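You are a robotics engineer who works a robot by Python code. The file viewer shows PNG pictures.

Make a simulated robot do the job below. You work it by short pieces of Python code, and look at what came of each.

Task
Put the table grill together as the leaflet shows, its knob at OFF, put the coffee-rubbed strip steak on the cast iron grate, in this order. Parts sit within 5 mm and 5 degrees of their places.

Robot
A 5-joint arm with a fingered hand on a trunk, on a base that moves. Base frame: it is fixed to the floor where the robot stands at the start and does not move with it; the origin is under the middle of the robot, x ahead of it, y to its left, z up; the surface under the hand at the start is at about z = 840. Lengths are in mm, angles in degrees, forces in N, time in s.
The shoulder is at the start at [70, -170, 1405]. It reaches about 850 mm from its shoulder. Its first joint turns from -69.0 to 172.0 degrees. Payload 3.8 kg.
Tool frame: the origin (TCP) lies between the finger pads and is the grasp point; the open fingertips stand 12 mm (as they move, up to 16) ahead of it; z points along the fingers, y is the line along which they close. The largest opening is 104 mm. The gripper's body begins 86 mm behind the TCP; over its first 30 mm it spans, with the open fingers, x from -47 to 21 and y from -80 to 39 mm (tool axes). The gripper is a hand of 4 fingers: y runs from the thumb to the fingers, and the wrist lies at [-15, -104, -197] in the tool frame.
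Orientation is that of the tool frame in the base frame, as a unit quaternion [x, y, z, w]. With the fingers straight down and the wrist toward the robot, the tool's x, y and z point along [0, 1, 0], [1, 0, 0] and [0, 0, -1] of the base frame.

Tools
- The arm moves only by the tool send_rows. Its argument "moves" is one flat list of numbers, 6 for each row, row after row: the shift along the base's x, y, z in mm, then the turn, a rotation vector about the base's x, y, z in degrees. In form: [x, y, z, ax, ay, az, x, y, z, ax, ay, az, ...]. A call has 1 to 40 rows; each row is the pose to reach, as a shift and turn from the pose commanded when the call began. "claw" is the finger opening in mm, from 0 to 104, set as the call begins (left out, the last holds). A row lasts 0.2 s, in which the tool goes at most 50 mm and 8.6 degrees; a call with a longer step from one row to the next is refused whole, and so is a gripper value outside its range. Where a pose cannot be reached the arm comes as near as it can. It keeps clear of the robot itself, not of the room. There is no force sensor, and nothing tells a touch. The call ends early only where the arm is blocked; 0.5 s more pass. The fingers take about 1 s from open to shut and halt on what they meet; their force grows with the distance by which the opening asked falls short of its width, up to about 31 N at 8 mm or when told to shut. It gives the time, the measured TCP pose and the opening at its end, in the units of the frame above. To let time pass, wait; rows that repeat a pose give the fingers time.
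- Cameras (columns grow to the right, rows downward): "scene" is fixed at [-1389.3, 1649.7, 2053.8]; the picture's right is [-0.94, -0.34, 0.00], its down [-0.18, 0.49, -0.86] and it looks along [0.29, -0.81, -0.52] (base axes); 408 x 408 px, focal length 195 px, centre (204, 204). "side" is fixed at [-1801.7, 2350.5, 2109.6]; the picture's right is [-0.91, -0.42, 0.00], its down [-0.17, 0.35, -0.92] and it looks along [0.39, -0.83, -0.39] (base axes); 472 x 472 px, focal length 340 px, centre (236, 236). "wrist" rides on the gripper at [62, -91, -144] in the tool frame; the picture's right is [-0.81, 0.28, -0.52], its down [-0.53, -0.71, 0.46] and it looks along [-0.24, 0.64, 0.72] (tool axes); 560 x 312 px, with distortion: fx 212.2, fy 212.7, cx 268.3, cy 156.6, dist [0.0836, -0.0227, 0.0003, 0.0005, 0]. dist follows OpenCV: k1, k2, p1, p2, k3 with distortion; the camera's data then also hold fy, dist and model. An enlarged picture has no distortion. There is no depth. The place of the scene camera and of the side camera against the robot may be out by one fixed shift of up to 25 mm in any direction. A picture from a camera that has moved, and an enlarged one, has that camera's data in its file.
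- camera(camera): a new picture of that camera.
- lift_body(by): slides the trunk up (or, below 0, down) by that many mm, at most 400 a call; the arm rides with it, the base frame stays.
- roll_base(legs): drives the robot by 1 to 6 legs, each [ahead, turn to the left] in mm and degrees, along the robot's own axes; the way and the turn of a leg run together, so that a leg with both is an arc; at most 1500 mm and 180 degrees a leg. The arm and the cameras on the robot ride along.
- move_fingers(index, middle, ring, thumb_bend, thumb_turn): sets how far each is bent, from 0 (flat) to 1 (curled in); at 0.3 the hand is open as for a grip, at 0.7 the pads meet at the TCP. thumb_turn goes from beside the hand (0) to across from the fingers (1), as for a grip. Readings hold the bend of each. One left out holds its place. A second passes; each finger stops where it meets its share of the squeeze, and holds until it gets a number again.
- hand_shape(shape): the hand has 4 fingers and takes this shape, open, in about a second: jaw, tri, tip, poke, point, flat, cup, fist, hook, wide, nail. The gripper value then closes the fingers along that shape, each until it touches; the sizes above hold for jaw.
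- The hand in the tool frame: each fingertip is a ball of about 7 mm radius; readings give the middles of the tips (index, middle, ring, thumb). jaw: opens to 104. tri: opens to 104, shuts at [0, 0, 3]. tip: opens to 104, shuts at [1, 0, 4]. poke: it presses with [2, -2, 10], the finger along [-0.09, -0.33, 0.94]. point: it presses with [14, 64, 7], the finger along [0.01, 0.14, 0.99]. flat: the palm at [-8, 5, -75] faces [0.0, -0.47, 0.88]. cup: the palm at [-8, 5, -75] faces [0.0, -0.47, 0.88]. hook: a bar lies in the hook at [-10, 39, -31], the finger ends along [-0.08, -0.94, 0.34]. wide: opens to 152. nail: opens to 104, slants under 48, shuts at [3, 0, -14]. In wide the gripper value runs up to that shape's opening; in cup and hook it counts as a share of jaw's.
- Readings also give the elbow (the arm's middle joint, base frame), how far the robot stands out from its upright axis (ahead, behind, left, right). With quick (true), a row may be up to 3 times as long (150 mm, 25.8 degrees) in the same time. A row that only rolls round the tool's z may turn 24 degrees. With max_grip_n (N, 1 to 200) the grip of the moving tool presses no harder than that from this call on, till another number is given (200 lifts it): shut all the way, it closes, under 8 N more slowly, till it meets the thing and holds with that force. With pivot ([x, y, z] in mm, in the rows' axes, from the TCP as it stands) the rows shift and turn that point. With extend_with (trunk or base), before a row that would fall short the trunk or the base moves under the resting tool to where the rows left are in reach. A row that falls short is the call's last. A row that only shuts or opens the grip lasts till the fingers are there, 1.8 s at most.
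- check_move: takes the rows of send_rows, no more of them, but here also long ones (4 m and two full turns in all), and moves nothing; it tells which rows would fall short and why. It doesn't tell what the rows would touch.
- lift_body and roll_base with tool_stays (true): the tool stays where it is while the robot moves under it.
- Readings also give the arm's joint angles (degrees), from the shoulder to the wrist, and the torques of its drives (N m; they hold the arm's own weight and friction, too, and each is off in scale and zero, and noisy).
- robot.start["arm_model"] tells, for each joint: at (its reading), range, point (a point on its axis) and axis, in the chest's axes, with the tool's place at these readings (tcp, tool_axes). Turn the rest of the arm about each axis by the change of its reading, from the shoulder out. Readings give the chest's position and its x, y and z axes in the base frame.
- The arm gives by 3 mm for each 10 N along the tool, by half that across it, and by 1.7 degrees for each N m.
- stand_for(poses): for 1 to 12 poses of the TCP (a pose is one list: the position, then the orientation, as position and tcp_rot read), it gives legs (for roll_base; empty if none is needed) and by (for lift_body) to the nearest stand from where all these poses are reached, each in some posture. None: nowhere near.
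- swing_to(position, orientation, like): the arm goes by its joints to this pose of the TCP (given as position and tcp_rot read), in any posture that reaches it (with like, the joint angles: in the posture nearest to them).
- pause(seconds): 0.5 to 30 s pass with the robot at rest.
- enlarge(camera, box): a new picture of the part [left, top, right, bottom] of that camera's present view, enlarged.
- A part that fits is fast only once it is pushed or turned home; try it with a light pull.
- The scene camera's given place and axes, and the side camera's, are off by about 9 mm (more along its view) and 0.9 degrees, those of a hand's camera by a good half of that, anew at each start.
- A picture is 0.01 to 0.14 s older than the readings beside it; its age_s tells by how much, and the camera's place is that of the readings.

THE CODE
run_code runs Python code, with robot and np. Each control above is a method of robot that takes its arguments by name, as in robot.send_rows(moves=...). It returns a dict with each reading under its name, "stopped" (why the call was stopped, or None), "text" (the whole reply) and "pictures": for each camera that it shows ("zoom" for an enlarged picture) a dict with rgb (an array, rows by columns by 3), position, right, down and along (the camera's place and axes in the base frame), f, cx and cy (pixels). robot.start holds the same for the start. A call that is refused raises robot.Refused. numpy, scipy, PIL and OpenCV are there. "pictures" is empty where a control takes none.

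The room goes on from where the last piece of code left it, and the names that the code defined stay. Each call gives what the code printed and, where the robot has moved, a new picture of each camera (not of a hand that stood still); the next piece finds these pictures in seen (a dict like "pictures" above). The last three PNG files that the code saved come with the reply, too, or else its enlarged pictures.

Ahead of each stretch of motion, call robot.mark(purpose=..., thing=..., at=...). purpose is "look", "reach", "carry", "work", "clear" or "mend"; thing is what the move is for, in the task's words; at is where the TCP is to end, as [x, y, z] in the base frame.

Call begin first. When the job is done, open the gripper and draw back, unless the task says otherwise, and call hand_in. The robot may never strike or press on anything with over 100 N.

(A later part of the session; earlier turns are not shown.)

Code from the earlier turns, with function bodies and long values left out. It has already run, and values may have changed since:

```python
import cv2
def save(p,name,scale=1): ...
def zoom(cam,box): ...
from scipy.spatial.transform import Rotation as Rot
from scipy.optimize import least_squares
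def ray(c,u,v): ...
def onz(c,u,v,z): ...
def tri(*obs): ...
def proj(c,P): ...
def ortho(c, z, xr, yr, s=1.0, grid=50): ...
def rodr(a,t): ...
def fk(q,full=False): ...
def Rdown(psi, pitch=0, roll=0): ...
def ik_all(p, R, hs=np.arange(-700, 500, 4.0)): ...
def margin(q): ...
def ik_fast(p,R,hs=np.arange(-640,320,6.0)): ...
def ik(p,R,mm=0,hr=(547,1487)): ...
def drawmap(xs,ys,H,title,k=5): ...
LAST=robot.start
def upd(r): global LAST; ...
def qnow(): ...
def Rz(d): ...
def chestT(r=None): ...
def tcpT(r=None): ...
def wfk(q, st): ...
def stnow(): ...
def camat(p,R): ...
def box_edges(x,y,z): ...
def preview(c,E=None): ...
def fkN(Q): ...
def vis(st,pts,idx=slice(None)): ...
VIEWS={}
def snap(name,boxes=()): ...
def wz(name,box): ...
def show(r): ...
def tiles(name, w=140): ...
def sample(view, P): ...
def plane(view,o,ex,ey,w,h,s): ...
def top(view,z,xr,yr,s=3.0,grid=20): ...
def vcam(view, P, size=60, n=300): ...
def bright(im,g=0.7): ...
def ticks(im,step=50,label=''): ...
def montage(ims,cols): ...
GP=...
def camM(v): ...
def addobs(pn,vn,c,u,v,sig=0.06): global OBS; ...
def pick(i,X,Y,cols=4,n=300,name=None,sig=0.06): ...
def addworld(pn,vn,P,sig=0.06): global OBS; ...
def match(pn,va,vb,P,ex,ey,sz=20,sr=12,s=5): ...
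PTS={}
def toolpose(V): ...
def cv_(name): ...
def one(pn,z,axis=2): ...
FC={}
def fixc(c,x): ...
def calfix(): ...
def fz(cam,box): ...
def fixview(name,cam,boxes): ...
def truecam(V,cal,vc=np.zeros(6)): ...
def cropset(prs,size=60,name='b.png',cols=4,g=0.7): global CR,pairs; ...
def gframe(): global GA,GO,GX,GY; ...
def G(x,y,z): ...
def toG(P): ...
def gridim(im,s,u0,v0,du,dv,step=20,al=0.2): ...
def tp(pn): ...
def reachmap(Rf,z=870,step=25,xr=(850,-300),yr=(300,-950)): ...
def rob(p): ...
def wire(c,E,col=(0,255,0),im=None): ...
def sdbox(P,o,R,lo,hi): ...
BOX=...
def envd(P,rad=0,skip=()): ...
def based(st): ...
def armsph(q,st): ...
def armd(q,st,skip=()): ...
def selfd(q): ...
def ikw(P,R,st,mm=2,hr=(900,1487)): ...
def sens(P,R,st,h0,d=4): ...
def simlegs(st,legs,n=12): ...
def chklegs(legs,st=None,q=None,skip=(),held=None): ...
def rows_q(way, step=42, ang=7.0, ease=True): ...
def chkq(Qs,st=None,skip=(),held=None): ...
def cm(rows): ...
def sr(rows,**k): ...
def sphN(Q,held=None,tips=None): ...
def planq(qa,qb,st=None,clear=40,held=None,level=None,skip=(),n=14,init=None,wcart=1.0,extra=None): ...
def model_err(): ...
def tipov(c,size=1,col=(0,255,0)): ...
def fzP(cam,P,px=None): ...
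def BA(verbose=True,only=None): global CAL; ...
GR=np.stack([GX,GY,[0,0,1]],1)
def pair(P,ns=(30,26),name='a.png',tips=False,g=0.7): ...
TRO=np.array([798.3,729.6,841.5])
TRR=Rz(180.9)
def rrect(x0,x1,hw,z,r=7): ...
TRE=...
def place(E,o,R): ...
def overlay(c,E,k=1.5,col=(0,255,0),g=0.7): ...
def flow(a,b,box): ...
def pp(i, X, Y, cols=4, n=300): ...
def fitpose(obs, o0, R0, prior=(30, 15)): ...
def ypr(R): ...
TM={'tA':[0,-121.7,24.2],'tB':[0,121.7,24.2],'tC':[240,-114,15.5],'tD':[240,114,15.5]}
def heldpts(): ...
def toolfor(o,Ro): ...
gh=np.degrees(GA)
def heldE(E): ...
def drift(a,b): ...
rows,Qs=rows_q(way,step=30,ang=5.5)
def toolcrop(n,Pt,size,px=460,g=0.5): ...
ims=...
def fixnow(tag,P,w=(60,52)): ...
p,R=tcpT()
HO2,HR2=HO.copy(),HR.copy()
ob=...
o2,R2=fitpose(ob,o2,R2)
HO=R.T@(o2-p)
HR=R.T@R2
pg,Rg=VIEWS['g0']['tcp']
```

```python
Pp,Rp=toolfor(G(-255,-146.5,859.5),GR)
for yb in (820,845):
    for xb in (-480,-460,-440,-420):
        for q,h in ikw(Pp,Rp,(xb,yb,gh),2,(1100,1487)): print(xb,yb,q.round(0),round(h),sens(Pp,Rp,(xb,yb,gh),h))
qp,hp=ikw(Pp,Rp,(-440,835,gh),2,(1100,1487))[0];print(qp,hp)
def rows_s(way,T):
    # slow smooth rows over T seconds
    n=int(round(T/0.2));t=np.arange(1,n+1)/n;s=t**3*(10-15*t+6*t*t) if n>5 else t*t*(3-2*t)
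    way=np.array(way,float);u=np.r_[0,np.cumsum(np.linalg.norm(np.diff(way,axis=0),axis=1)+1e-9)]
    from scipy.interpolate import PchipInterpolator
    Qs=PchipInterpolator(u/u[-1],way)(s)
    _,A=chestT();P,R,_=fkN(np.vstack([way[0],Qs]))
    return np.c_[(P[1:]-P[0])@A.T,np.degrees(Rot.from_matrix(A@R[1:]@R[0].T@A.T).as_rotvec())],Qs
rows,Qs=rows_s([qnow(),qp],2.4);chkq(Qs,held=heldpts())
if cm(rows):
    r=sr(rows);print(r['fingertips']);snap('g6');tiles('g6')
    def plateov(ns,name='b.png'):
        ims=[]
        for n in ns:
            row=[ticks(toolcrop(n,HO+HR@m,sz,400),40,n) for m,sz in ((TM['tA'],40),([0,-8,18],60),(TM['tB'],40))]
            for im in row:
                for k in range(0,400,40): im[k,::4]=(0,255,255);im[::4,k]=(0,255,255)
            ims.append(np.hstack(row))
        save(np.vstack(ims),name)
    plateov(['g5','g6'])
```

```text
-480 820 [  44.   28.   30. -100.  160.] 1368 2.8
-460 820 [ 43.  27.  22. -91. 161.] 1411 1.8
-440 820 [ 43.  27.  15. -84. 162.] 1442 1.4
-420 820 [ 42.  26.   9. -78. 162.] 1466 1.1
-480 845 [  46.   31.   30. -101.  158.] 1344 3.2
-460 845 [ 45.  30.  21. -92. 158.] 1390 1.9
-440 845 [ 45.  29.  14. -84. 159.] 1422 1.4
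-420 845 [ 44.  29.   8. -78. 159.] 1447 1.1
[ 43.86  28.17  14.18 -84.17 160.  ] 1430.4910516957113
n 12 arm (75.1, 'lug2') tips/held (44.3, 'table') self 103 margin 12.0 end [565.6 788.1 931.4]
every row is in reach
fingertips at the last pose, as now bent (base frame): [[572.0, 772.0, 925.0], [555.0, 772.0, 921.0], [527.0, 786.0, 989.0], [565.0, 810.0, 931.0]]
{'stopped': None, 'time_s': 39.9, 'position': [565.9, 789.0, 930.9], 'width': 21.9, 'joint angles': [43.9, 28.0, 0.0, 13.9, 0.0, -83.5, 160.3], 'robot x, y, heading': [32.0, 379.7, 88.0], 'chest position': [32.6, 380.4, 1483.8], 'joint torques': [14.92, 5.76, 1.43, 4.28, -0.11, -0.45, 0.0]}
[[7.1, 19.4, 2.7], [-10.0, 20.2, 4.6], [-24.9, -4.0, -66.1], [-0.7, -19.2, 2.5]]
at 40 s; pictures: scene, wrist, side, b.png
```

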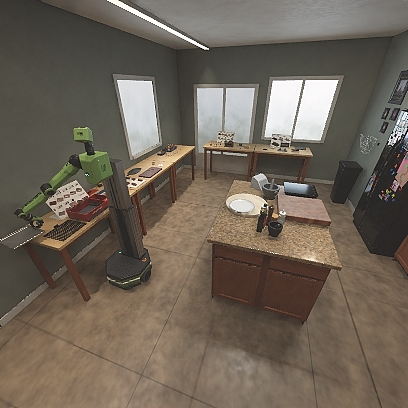

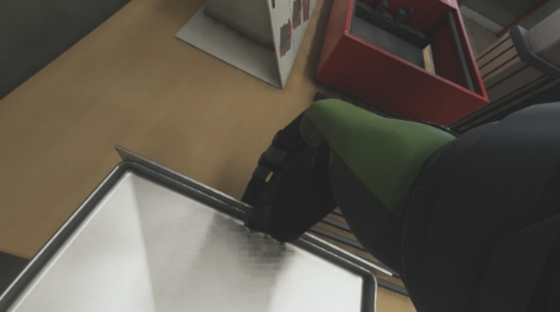

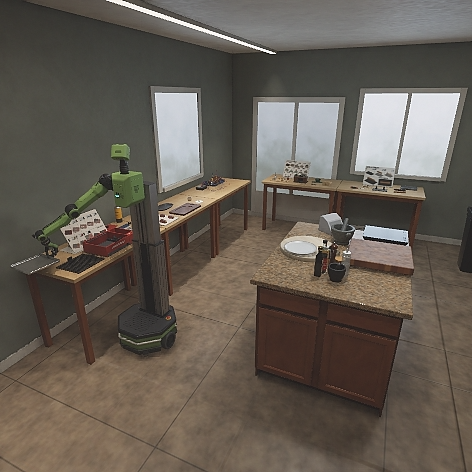

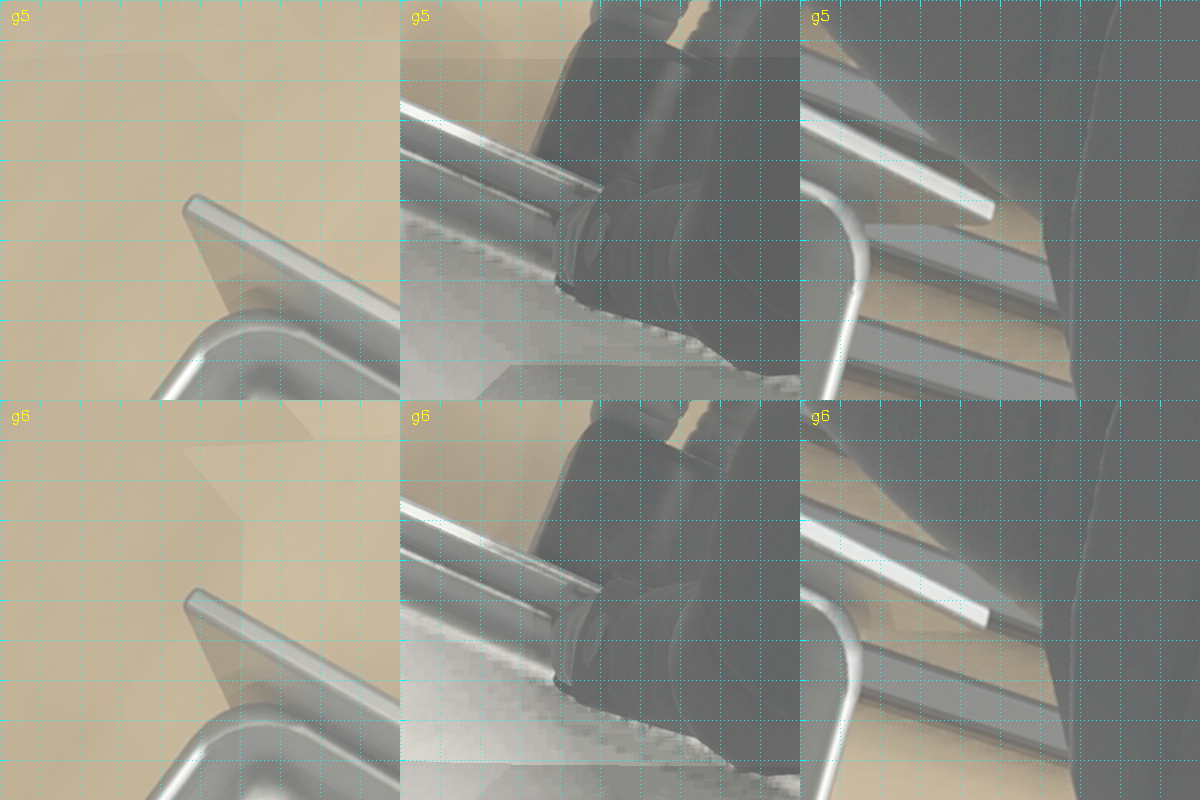

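```python
st=stnow();xe=-625;ye=835+(xe+440)*np.tan(GA)
from scipy.optimize import brentq
def mk(a,rad=300):
    x,y,th,_=simlegs(st,[[rad*np.radians(a),a]],16)[-1];d=(xe-x)/np.cos(np.radians(th))
    return [[rad*np.radians(a),a],[d,0],[0,gh-th]],y+d*np.sin(np.radians(th))-ye
a=brentq(lambda a:mk(a)[1],55,88);legs=mk(a)[0];print(legs)
s2=chklegs(legs,held=heldpts())
s3=chklegs(legs[:2],held=heldpts())
```

```text
[[np.float64(385.7479265195871), 73.67242715164981], [np.float64(477.26484683786435), 0], [0, np.float64(-159.1102421371372)]]
end [-625.   827.1    2.4 1483.8] tcp [-174.  330.  931.] base 34 arm (111.0, 'grate') tips/held (41.7, 'lug1')
end [-625.   827.1  161.6 1483.8] tcp [-869. 1453.  931.] base 34 arm (111.0, 'grate') tips/held (69.4, 'table')
at 40 s; pictures: none, as the robot has not moved
```

```python
def rb(legs,**k):
    r=upd(robot.roll_base(legs=[[round(float(a),1),round(float(b),2)] for a,b in legs],**k));show(r);return r
def lb(by):
    r=upd(robot.lift_body(by=round(float(by),1)));show(r);return r
r=rb(legs);print(r['fingertips'],stnow())
snap('g7');tiles('g7');plateov(['g6','g7'])
p,R=tcpT()
ims=[cv2.resize(overlay(fzP(cam,p+R@(HO+HR@[120,0,0]),n),heldE(TRE),2),(700,700)) for cam,n in (('side',64),('scene',60))]
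save(np.hstack(ims),'a.png')
```

```text
{'stopped': None, 'time_s': 52.6, 'position': [-183.1, 326.3, 931.3], 'width': 21.7, 'joint angles': [44.3, 28.0, 0.0, 12.6, 0.0, -82.4, 160.7], 'robot x, y, heading': [-622.8, 829.9, 1.2], 'chest position': [-623.7, 831.9, 1488.2], 'joint torques': [14.67, 5.18, 1.53, 4.37, -0.16, -0.51, 0.06]}
[[7.8, 17.5, 3.2], [-9.8, 19.5, 4.0], [-24.9, -4.0, -66.1], [0.5, -20.1, 2.4]] [-623.7   831.9     1.26 1488.2 ]
at 53 s; pictures: scene, wrist, side, b.png, a.png
```

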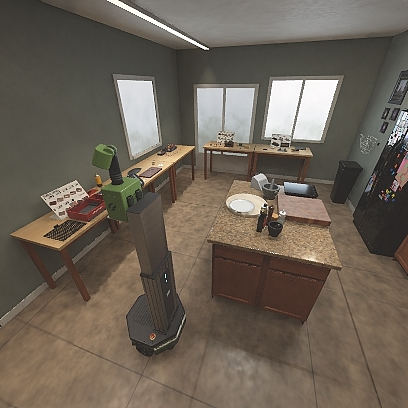

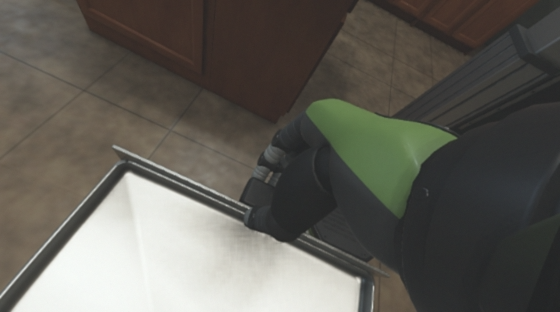

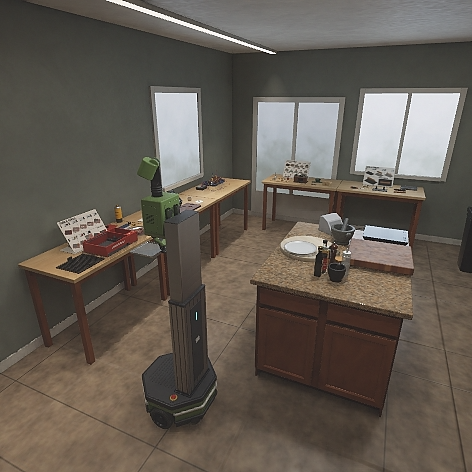

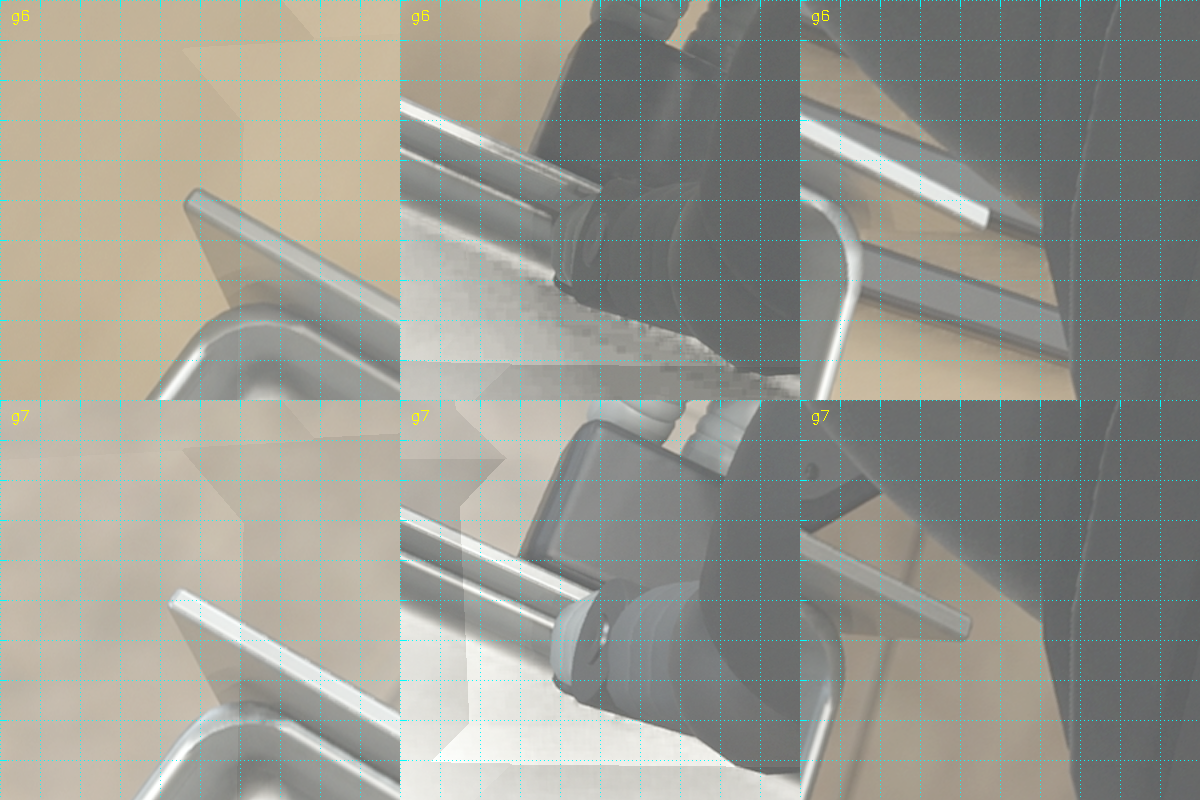

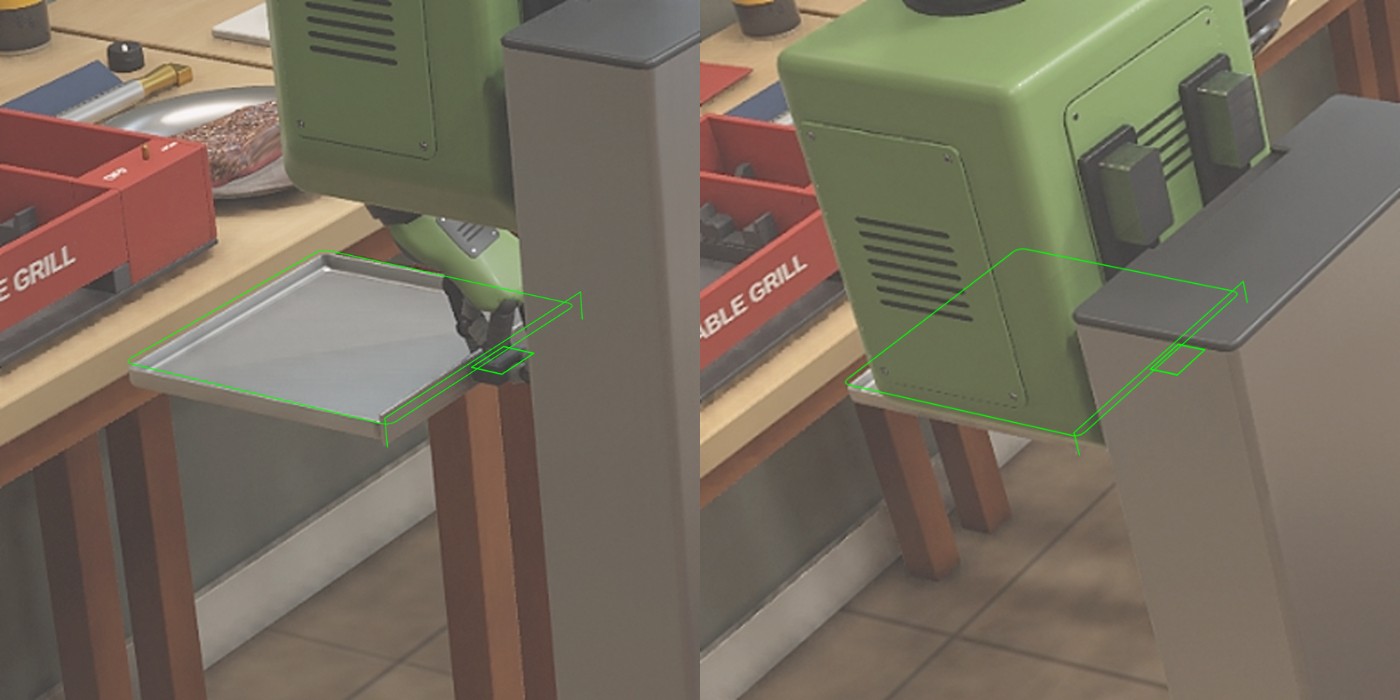

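```python
def trayguess(dp=0):
    p,R=tcpT();o=p+R@HO;Ro=R@HR@Rot.from_euler('y',dp,degrees=True).as_matrix()
    for k,m in TM.items(): GP[k]=o+Ro@m
    return o,Ro
TM.update({'tE':[10,-114.5,15.5],'tF':[10,114.5,15.5],'tG':[110,-114.5,15.5]})
o2,R2=trayguess(1.5)
fixnow('7',[o2+R2@[60,0,0],o2+R2@[200,0,0]])
cropset([('tA','g7'),('tB','g7'),('tB','S7'),('tC','S7'),('tD','S7'),('tD','C7'),('gFL','S7'),('gFL','C7')],50,'b.png',4)
```

```text
at 53 s; pictures: b.png
```

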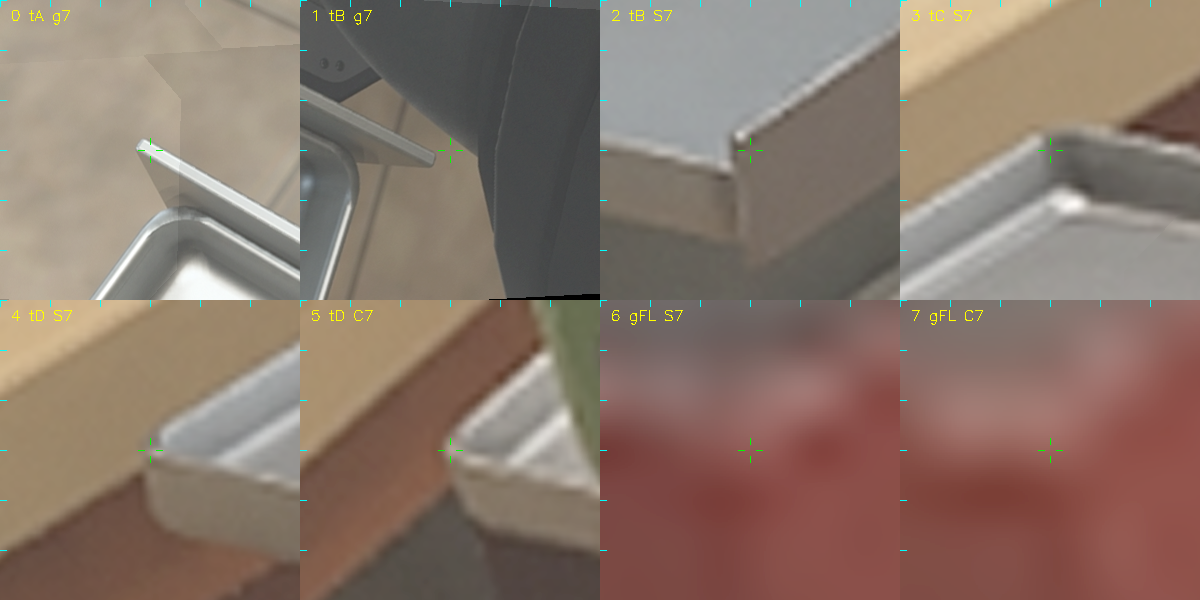

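```python
ob=[(TM['tA'],pp(0,140,144),.3),(TM['tB'],pp(1,435,159),.3),(TM['tB'],pp(2,737,138),.8),(TM['tC'],pp(3,1050,130),1.0),(TM['tD'],pp(4,151,450),.8),(TM['tD'],pp(5,449,448),.8)]
o2,R2=fitpose(ob,o2,R2,(4,3));print(toG(o2),ypr(GR.T@R2))
p,R=tcpT();HO=R.T@(o2-p);HR=R.T@R2
print('tips in tray now',((np.array(LAST['fingertips'])-HO)@HR).round(1))
save(np.vstack([gridim(bright(plane(cv_(n),G(0,20,900),-GY,[0,0,-1],330,70,4),0.55),4,20,900,-1,-1,10) for n in ('S0','C0')]),'a.png')
st=stnow()
for d in (130,140,150,160,170):
    s=simlegs(st,[[d,gh-st[2]]])[-1]
    Pp,Rp=toolfor(G(-262,-146.5,859.5),GR)
    print(d,np.round(s,1),[(q.round(1),round(h,1)) for q,h in ikw(Pp,Rp,s,2,(1100,1487))])
print(qnow())
```

```text
res [0.9 1.4 3.1 1.  0.3 0.9] sd [0.21 0.27 0.38 0.2  0.16 0.09]
[-446.11 -150.51  911.83] [-1.94  0.86 -1.08]
tips in tray now [[-31.4 -12.9  14.2]
 [-32.8   4.3   9.9]
 [-22.3  32.2  79.2]
 [  5.6  -5.2  20.7]]
130 [-493.8  836.1    2.4 1488.2] [(array([ 47.4,  29.1,  22.5, -94.4, 158.1]), np.float64(1366.4))]
140 [-483.8  836.4    2.4 1488.2] [(array([ 47.2,  28.9,  18.4, -90.1, 158.4]), np.float64(1386.4))]
150 [-473.8  836.7    2.4 1488.2] [(array([ 47.1,  28.7,  14.7, -86.3, 158.6]), np.float64(1403.2))]
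160 [-463.8  837.1    2.4 1488.2] [(array([ 47. ,  28.6,  11.4, -82.9, 158.7]), np.float64(1417.6))]
170 [-453.8  837.4    2.4 1488.2] [(array([ 47. ,  28.5,   8.2, -79.7, 158.8]), np.float64(1430.2))]
[ 44.3  28.   12.6 -82.4 160.7]
at 53 s; pictures: a.png
```

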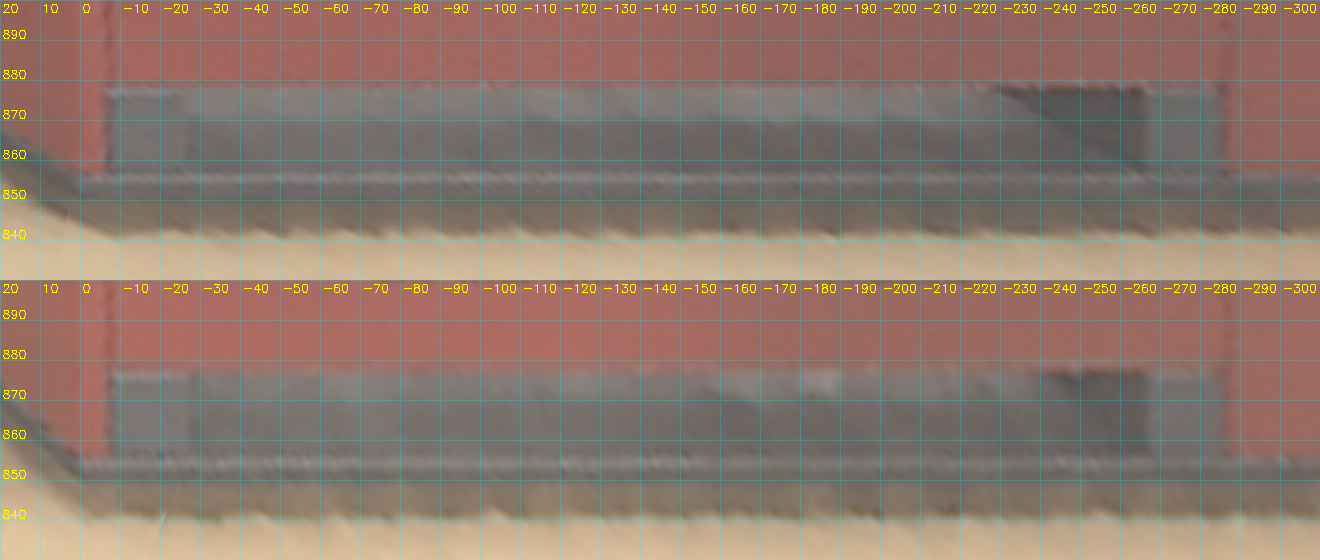

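```python
robot.mark(purpose='carry',thing='drip tray',at=[0,340,880])
r=rb([[148,gh-stnow()[2]]]);st=stnow();print(st)
def solve(P,R,st=None,mm=2,near=None):
    st=stnow() if st is None else st;near=qnow() if near is None else near
    s=ikw(P,R,st,mm,(800,1600))
    return min(s,key=lambda a:np.abs(a[0]-near).sum()) if s else (None,None)
Pp,Rp=toolfor(G(-262,-146,859.7),GR);qp,hp=solve(Pp,Rp);print(qp,hp)
rows,Qs=rows_s([qnow(),qp],1.6);chkq(Qs,held=heldpts())
if cm(rows):
    r=sr(rows);r=lb(Pp[2]-r['position'][2]);print(r['fingertips'])
    p,R=tcpT();print('err',p-Pp,np.degrees(Rot.from_matrix(R@Rp.T).as_rotvec()))
    snap('g8');tiles('g8');o2,R2=trayguess()
    fixnow('8',[o2+R2@[20,60,0],o2+R2@[220,0,0]])
    cropset([('tA','g8'),('tB','g8'),('tB','S8'),('tB','C8'),('tC','S8'),('tD','S8'),('tD','C8'),('tC','C8')],50,'b.png',4)
    SL=[(G(0,a,b),G(0,c,d)) for a,b,c,d in ((-26,856,-266,856),(-26,878,-266,878),(-26,856,-26,878),(-266,856,-266,878))]
    save(np.hstack([overlay(vcam(cv_(n),G(-90,-146,865),460,700),heldE(TRE)+SL,1) for n in ('S8','C8')]),'a.png')
```

```text
{'stopped': None, 'time_s': 54.4, 'position': [-26.7, 337.5, 931.7], 'width': 21.7, 'joint angles': [44.2, 27.9, 0.0, 12.3, 0.0, -82.1, 160.7], 'robot x, y, heading': [-478.8, 839.0, 2.6], 'chest position': [-473.7, 835.2, 1489.3], 'joint torques': [14.95, 5.63, 1.44, 4.49, -0.15, -0.53, 0.06]}
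[-473.7   835.2     2.36 1489.3 ]
[ 46.84  28.4   15.12 -86.47 158.82] 1404.894221239973
n 8 arm (249.3, 'grill') tips/held (20.4, 'grill') self 103 margin 10.3 end [  0.5 337.7 963.4]
every row is in reach
fingertips at the last pose, as now bent (base frame): [[-21.0, 329.0, 959.0], [-22.0, 347.0, 954.0], [-13.0, 375.0, 1023.0], [15.0, 339.0, 965.0]]
{'stopped': None, 'time_s': 56.3, 'position': [-2.5, 336.7, 965.3], 'width': 21.7, 'joint angles': [47.0, 28.5, 0.0, 14.9, 0.0, -86.8, 158.8], 'robot x, y, heading': [-478.8, 839.0, 2.6], 'chest position': [-476.8, 834.6, 1490.7], 'joint torques': [15.39, 4.81, 1.45, 4.83, -0.17, -0.28, 0.08]}
{'stopped': None, 'time_s': 57.9, 'position': [-3.9, 338.0, 878.7], 'width': 21.7, 'joint angles': [47.0, 28.5, 0.0, 14.8, 0.0, -86.5, 158.9], 'robot x, y, heading': [-478.8, 839.0, 2.6], 'chest position': [-477.6, 836.6, 1403.5], 'joint torques': [15.98, 4.97, 1.62, 4.19, -0.16, -0.31, 0.03]}
[[7.8, 17.5, 3.2], [-9.8, 19.5, 4.0], [-24.9, -4.0, -66.1], [0.5, -20.1, 2.4]]
err [-4.42  0.2  -0.17] [ 0.04  0.02 -0.19]
at 58 s; pictures: scene, wrist, side, b.png, a.png
```

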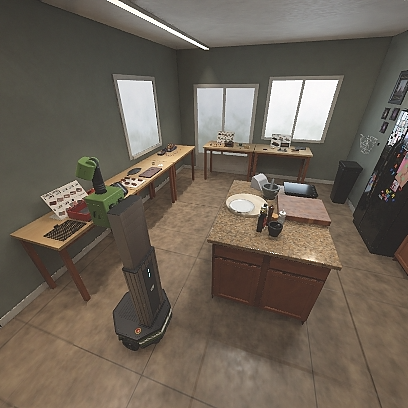

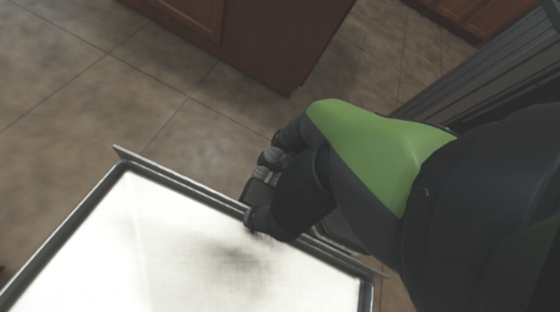

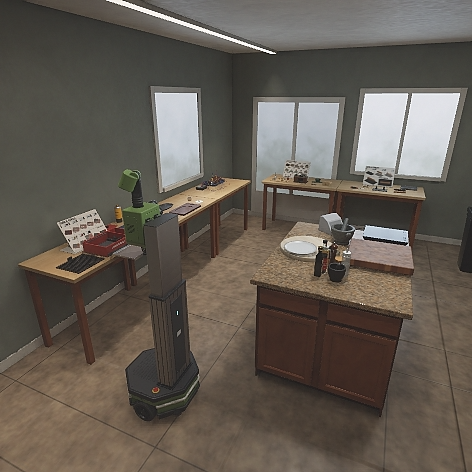

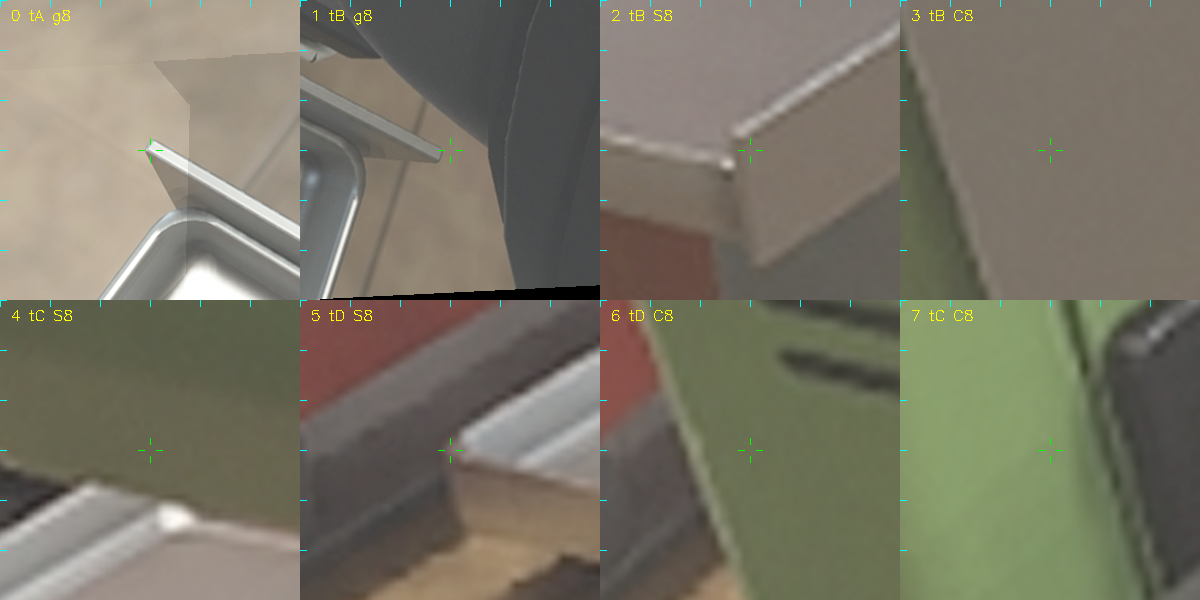

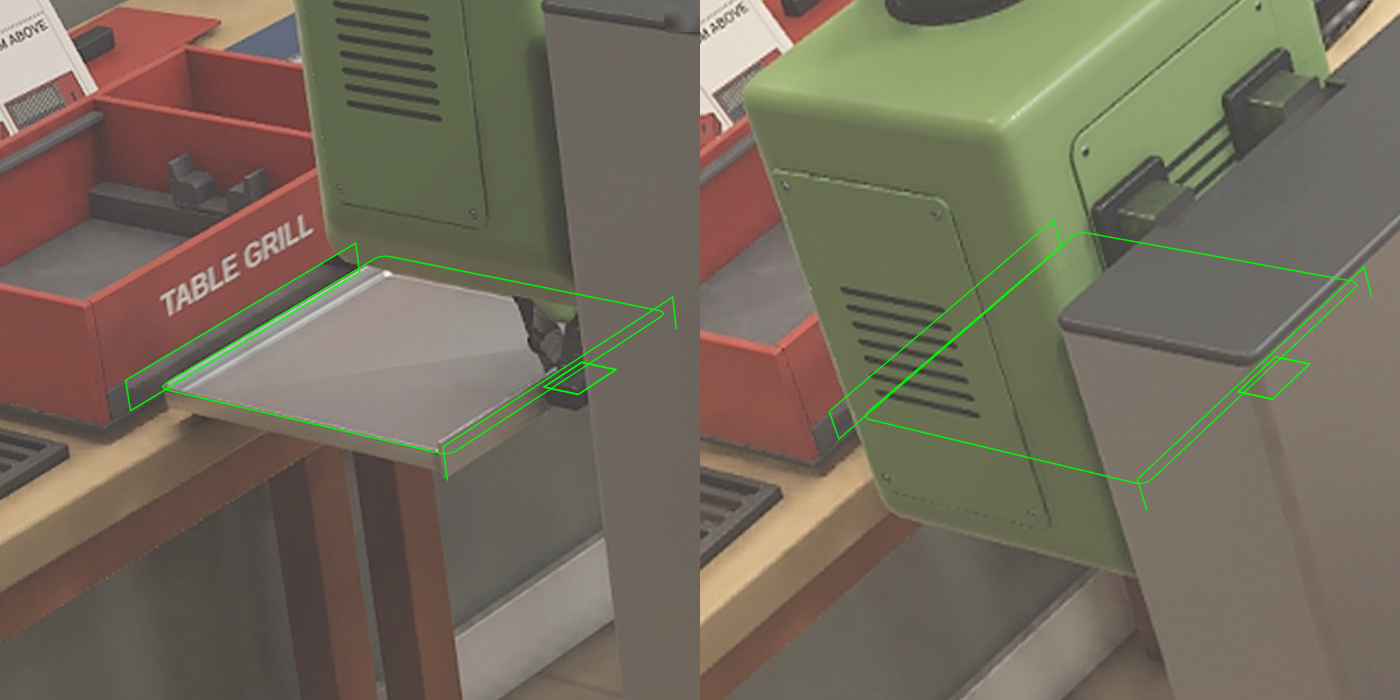

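```python
robot.mark(purpose='work',thing='drip tray',at=[195,346,876])
r=rb([[55,0]]);print(r['fingertips'],stnow())
snap('g9');tiles('g9');plateov(['g8','g9']);o2,R2=trayguess();print(toG(o2),ypr(GR.T@R2))
fixnow('9',[o2+R2@[20,60,0],o2+R2@[220,0,0]])
save(overlay(vcam(cv_('S9'),G(-70,-100,865),330,1000),heldE(TRE)+SL,1),'a.png')
```

```text
{'stopped': None, 'time_s': 59.2, 'position': [45.1, 337.9, 877.5], 'width': 23.6, 'joint angles': [46.7, 28.6, 0.0, 14.6, 0.0, -86.8, 158.8], 'robot x, y, heading': [-418.7, 836.5, 2.2], 'chest position': [-421.0, 838.1, 1404.2], 'joint torques': [21.66, 3.39, 1.47, 8.69, -0.14, 1.79, -0.1]}
[[8.1, 23.2, 3.9], [-9.5, 23.6, 4.1], [-24.9, -4.0, -66.1], [0.1, -14.7, 1.5]] [-421.    838.1     2.24 1404.2 ]
[-217.71 -147.88  858.12] [-0.59  0.89  0.19]
at 59 s; pictures: scene, wrist, side, b.png, a.png
```

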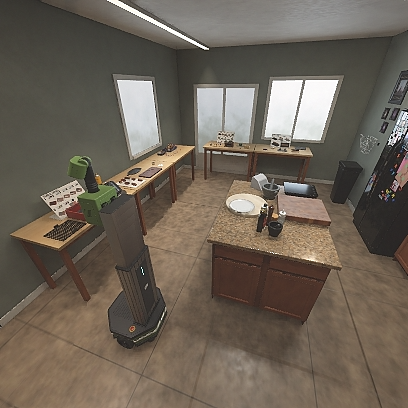

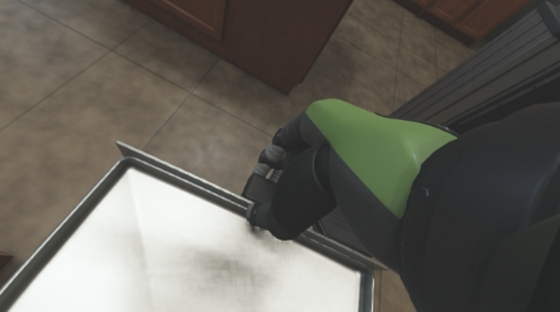

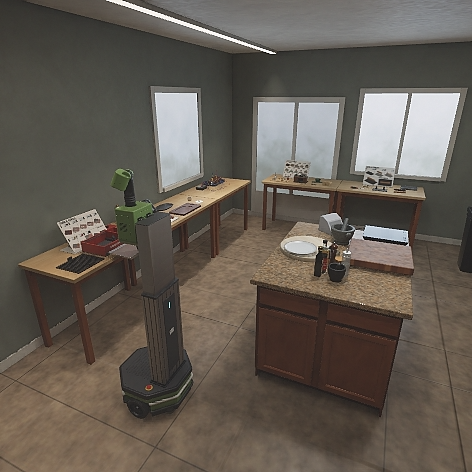

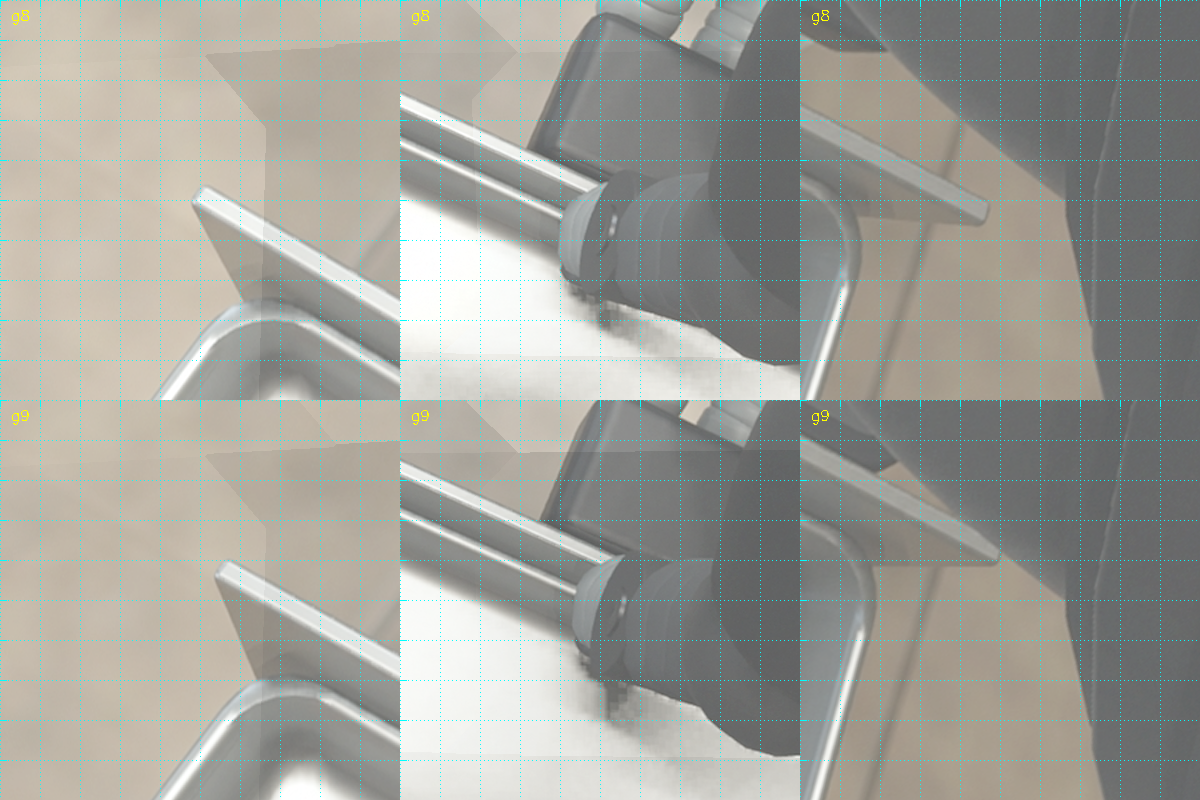

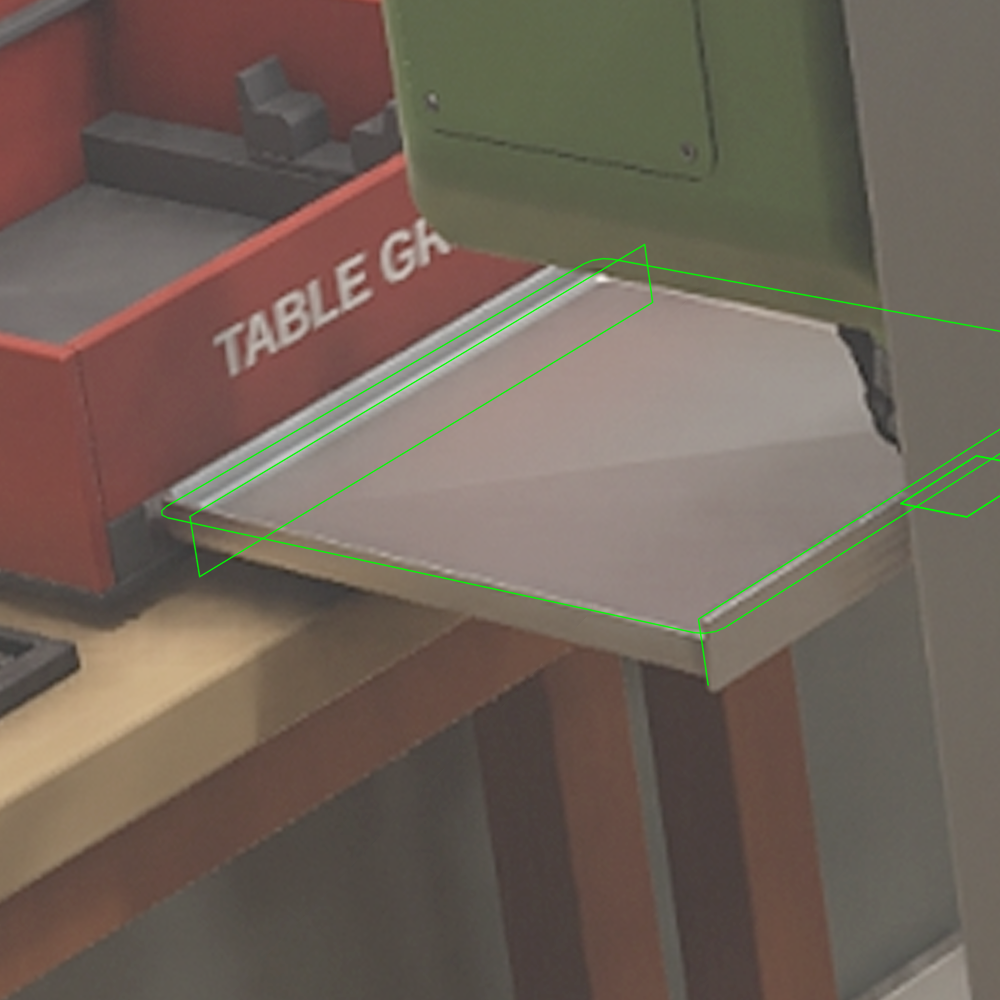

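```python
fixnow('9',[G(0,0,900),G(20,-146,900),G(260,0,930),G(260,-400,930),o2+R2@[20,60,0]])
for k in ('gFL','gRL','gRR'): GP[k+'n']=PTS[k]+GX*20
GP['tD']=o2+R2@TM['tD'];GP['railn']=G(20,-16,867)
cropset([('gFLn','S9'),('gRLn','S9'),('gRRn','S9'),('railn','S9'),('gFLn','C9'),('gRLn','C9'),('gRRn','C9'),('railn','C9'),('tA','g9'),('tB','g9'),('tB','S9'),('tD','S9')],50,'b.png',4)
```

```text
at 59 s; pictures: b.png
```

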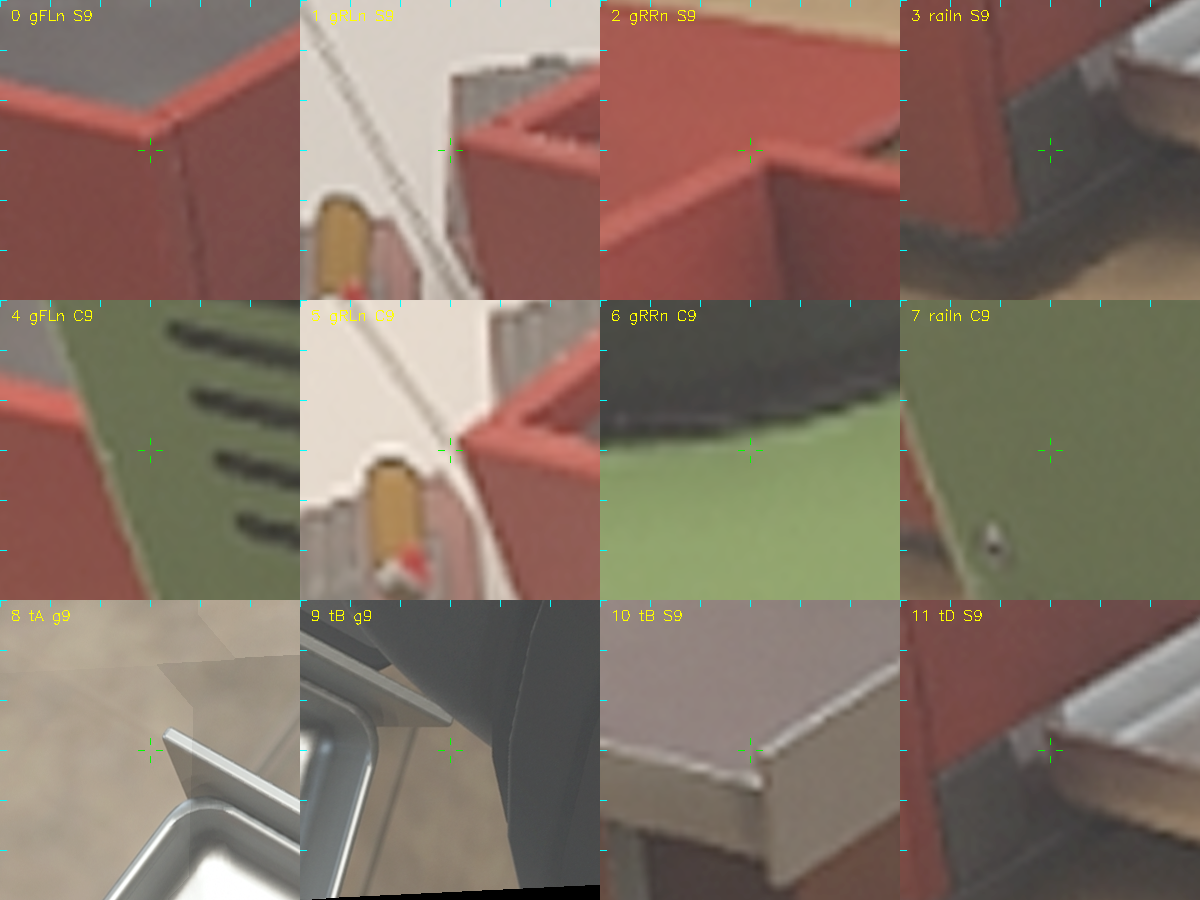

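```python
GM={k:toG(PTS[k]) for k in ('gFL','gRL','gRR','off','mntA','mntB','mntA2','mntB2')};print(GM)
GO0,GA0=GO.copy(),GA
def setgrill(o,a):
    global GO,GA,GX,GY,GR,gh,SL
    GO=np.array([o[0],o[1],0.]);GA=a;GX=np.array([np.cos(a),np.sin(a),0]);GY=np.array([-np.sin(a),np.cos(a),0]);GR=np.stack([GX,GY,[0,0,1]],1);gh=np.degrees(a)
    BOX['grill']=(GO,GR,[0,-400,840],[260,0,940])
    SL=[(G(0,a,b),G(0,c,d)) for a,b,c,d in ((-26,856,-266,856),(-26,878,-266,878),(-26,856,-26,878),(-266,856,-266,878))]
def fitplanar(obs,o0,a0):
    def f(x):
        R=Rz(x[2]);r=[]
        for m,(c,d),s in obs:
            v=np.array([x[0],x[1],0])+R@np.array(m,float)-c;r.append((v-d*(v@d))/s)
        return np.concatenate(r)
    s=least_squares(f,[o0[0],o0[1],np.degrees(a0)])
    print('planar',s.x,'res',np.linalg.norm(s.fun.reshape(-1,3),axis=1).round(1),'sd',np.sqrt(np.diag(np.linalg.inv(s.jac.T@s.jac))).round(2));return s.x[:2],np.radians(s.x[2])
o,a=fitplanar([(GM['gFL'],pp(0,152,137),.6),(GM['gRL'],pp(1,454,142),.6),(GM['gRR'],pp(2,765,139),.6),(GM['gRL'],pp(5,459,441),.6)],GO,GA)
print('moved',toG([*o,0]),np.degrees(a-GA));setgrill(o,a)
def hitG(rayc,axis,val):
    c,d=rayc;cg=toG(c);dg=GR.T@d;return cg+dg*(val-cg[axis])/dg[axis]
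for gx in (-2.5,-1,1): print('tD',hitG(pp(11,1050,724),0,gx))
print('tB',[hitG(pp(10,765,750),0,g) for g in (-243,-241.5)])
p,R=tcpT();o2=p+R@HO;R2=R@HR
ob=[(TM['tA'],pp(8,167,732),.3),(TM['tB'],pp(9,452,720),.5),(TM['tB'],pp(10,765,750),.8),(TM['tD'],pp(11,1050,724),.8)]
o3,R3=fitpose(ob,o2,R2,(6,3));print(toG(o3),ypr(GR.T@R3),[toG(o3+R3@TM[k]).round(1) for k in ('tC','tD')])
save(bright(np.vstack([gridim(plane(cv_('S9'),G(0,20,920),-GY,[0,0,-1],330,90,4),4,20,920,-1,-1,10)]),0.6),'a.png')
```

```text
{'gFL': array([  0.  ,   0.  , 940.02]), 'gRL': array([258.85,  -0.43, 940.06]), 'gRR': array([ 259.18, -398.64,  939.67]), 'off': array([  49.78, -288.08,  939.86]), 'mntA': array([167.17, -28.15, 910.66]), 'mntB': array([ 91.08, -27.93, 910.42]), 'mntA2': array([166.59,  -8.2 , 910.83]), 'mntB2': array([ 91.35,  -8.05, 910.84])}
planar [292.46 498.28   2.22] res [1.4 1.1 1.1 1.4] sd [0.65 0.64 0.1 ]
moved [21.9  -2.57  0.  ] -0.22068660494041115
tD [ -2.5  -32.42 877.02]
tD [ -1.   -33.89 876.11]
tD [  1.   -35.85 874.89]
tB [array([-243.  ,  -22.54,  884.62]), array([-241.5 ,  -24.21,  883.59])]
res [0.7 2.1 2.3 2.1] sd [0.3  0.4  0.54 0.33 0.28 0.16]
[-242.73 -145.89  857.85] [-0.2  -0.77  0.05] [array([  -3.9, -259.7,  876.5]), array([ -3.1, -34.2, 876.7])]
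at 59 s; pictures: a.png
```

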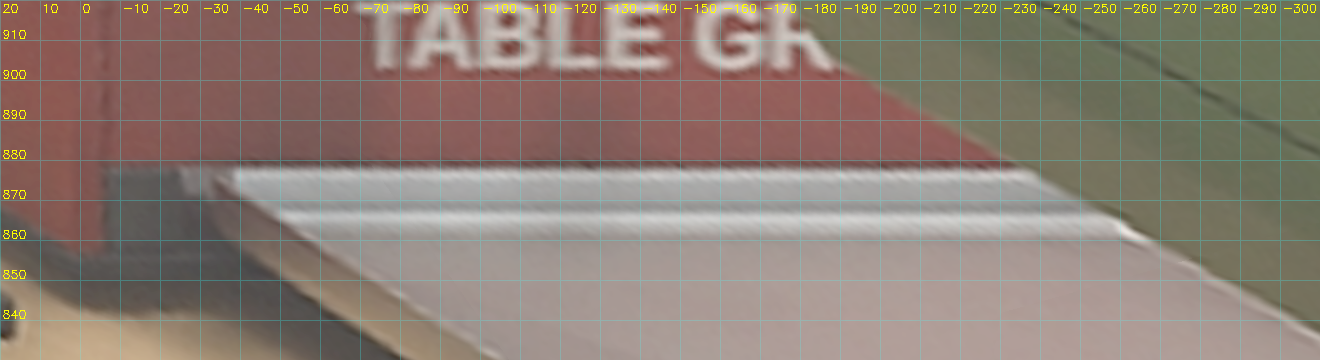

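```python
robot.mark(purpose='mend',thing='drip tray',at=[38,339,876])
r=rb([[-16,0]]);print(r['fingertips'],stnow())
fixnow('a',[G(0,0,900),G(0,-146,900),G(260,0,930),G(260,-400,930),G(-240,-60,880)]);snap('ga');tiles('ga')
o2,R2=trayguess();print(toG(o2),ypr(GR.T@R2))
for k in ('gFL','gRL','gRR'): GP[k+'n']=G(*GM[k])
cropset([('gFLn','Sa'),('gRLn','Sa'),('gRRn','Sa'),('gRLn','Ca'),('tA','ga'),('tB','ga'),('tB','Sa'),('tD','Sa')],50,'b.png',4)
save(bright(np.vstack([gridim(plane(cv_(n),G(0,20,920),-GY,[0,0,-1],330,90,4),4,20,920,-1,-1,10) for n in ('S9','Sa')]),0.6),'a.png')
```

```text
{'stopped': None, 'time_s': 60.9, 'position': [29.3, 339.4, 878.1], 'width': 22.1, 'joint angles': [47.0, 28.4, 0.0, 13.3, 0.0, -85.7, 158.9], 'robot x, y, heading': [-435.4, 838.6, 2.2], 'chest position': [-436.6, 837.1, 1410.0], 'joint torques': [15.25, 5.1, 1.55, 4.17, -0.14, -0.43, 0.08]}
[[9.3, 19.6, 3.7], [-10.5, 21.0, 4.5], [-24.9, -4.0, -66.1], [0.5, -16.8, 1.6]] [-436.6   837.1     2.17 1410.  ]
[-254.72 -144.06  858.78] [-0.34  0.72  0.35]
at 61 s; pictures: scene, wrist, side, b.png, a.png
```

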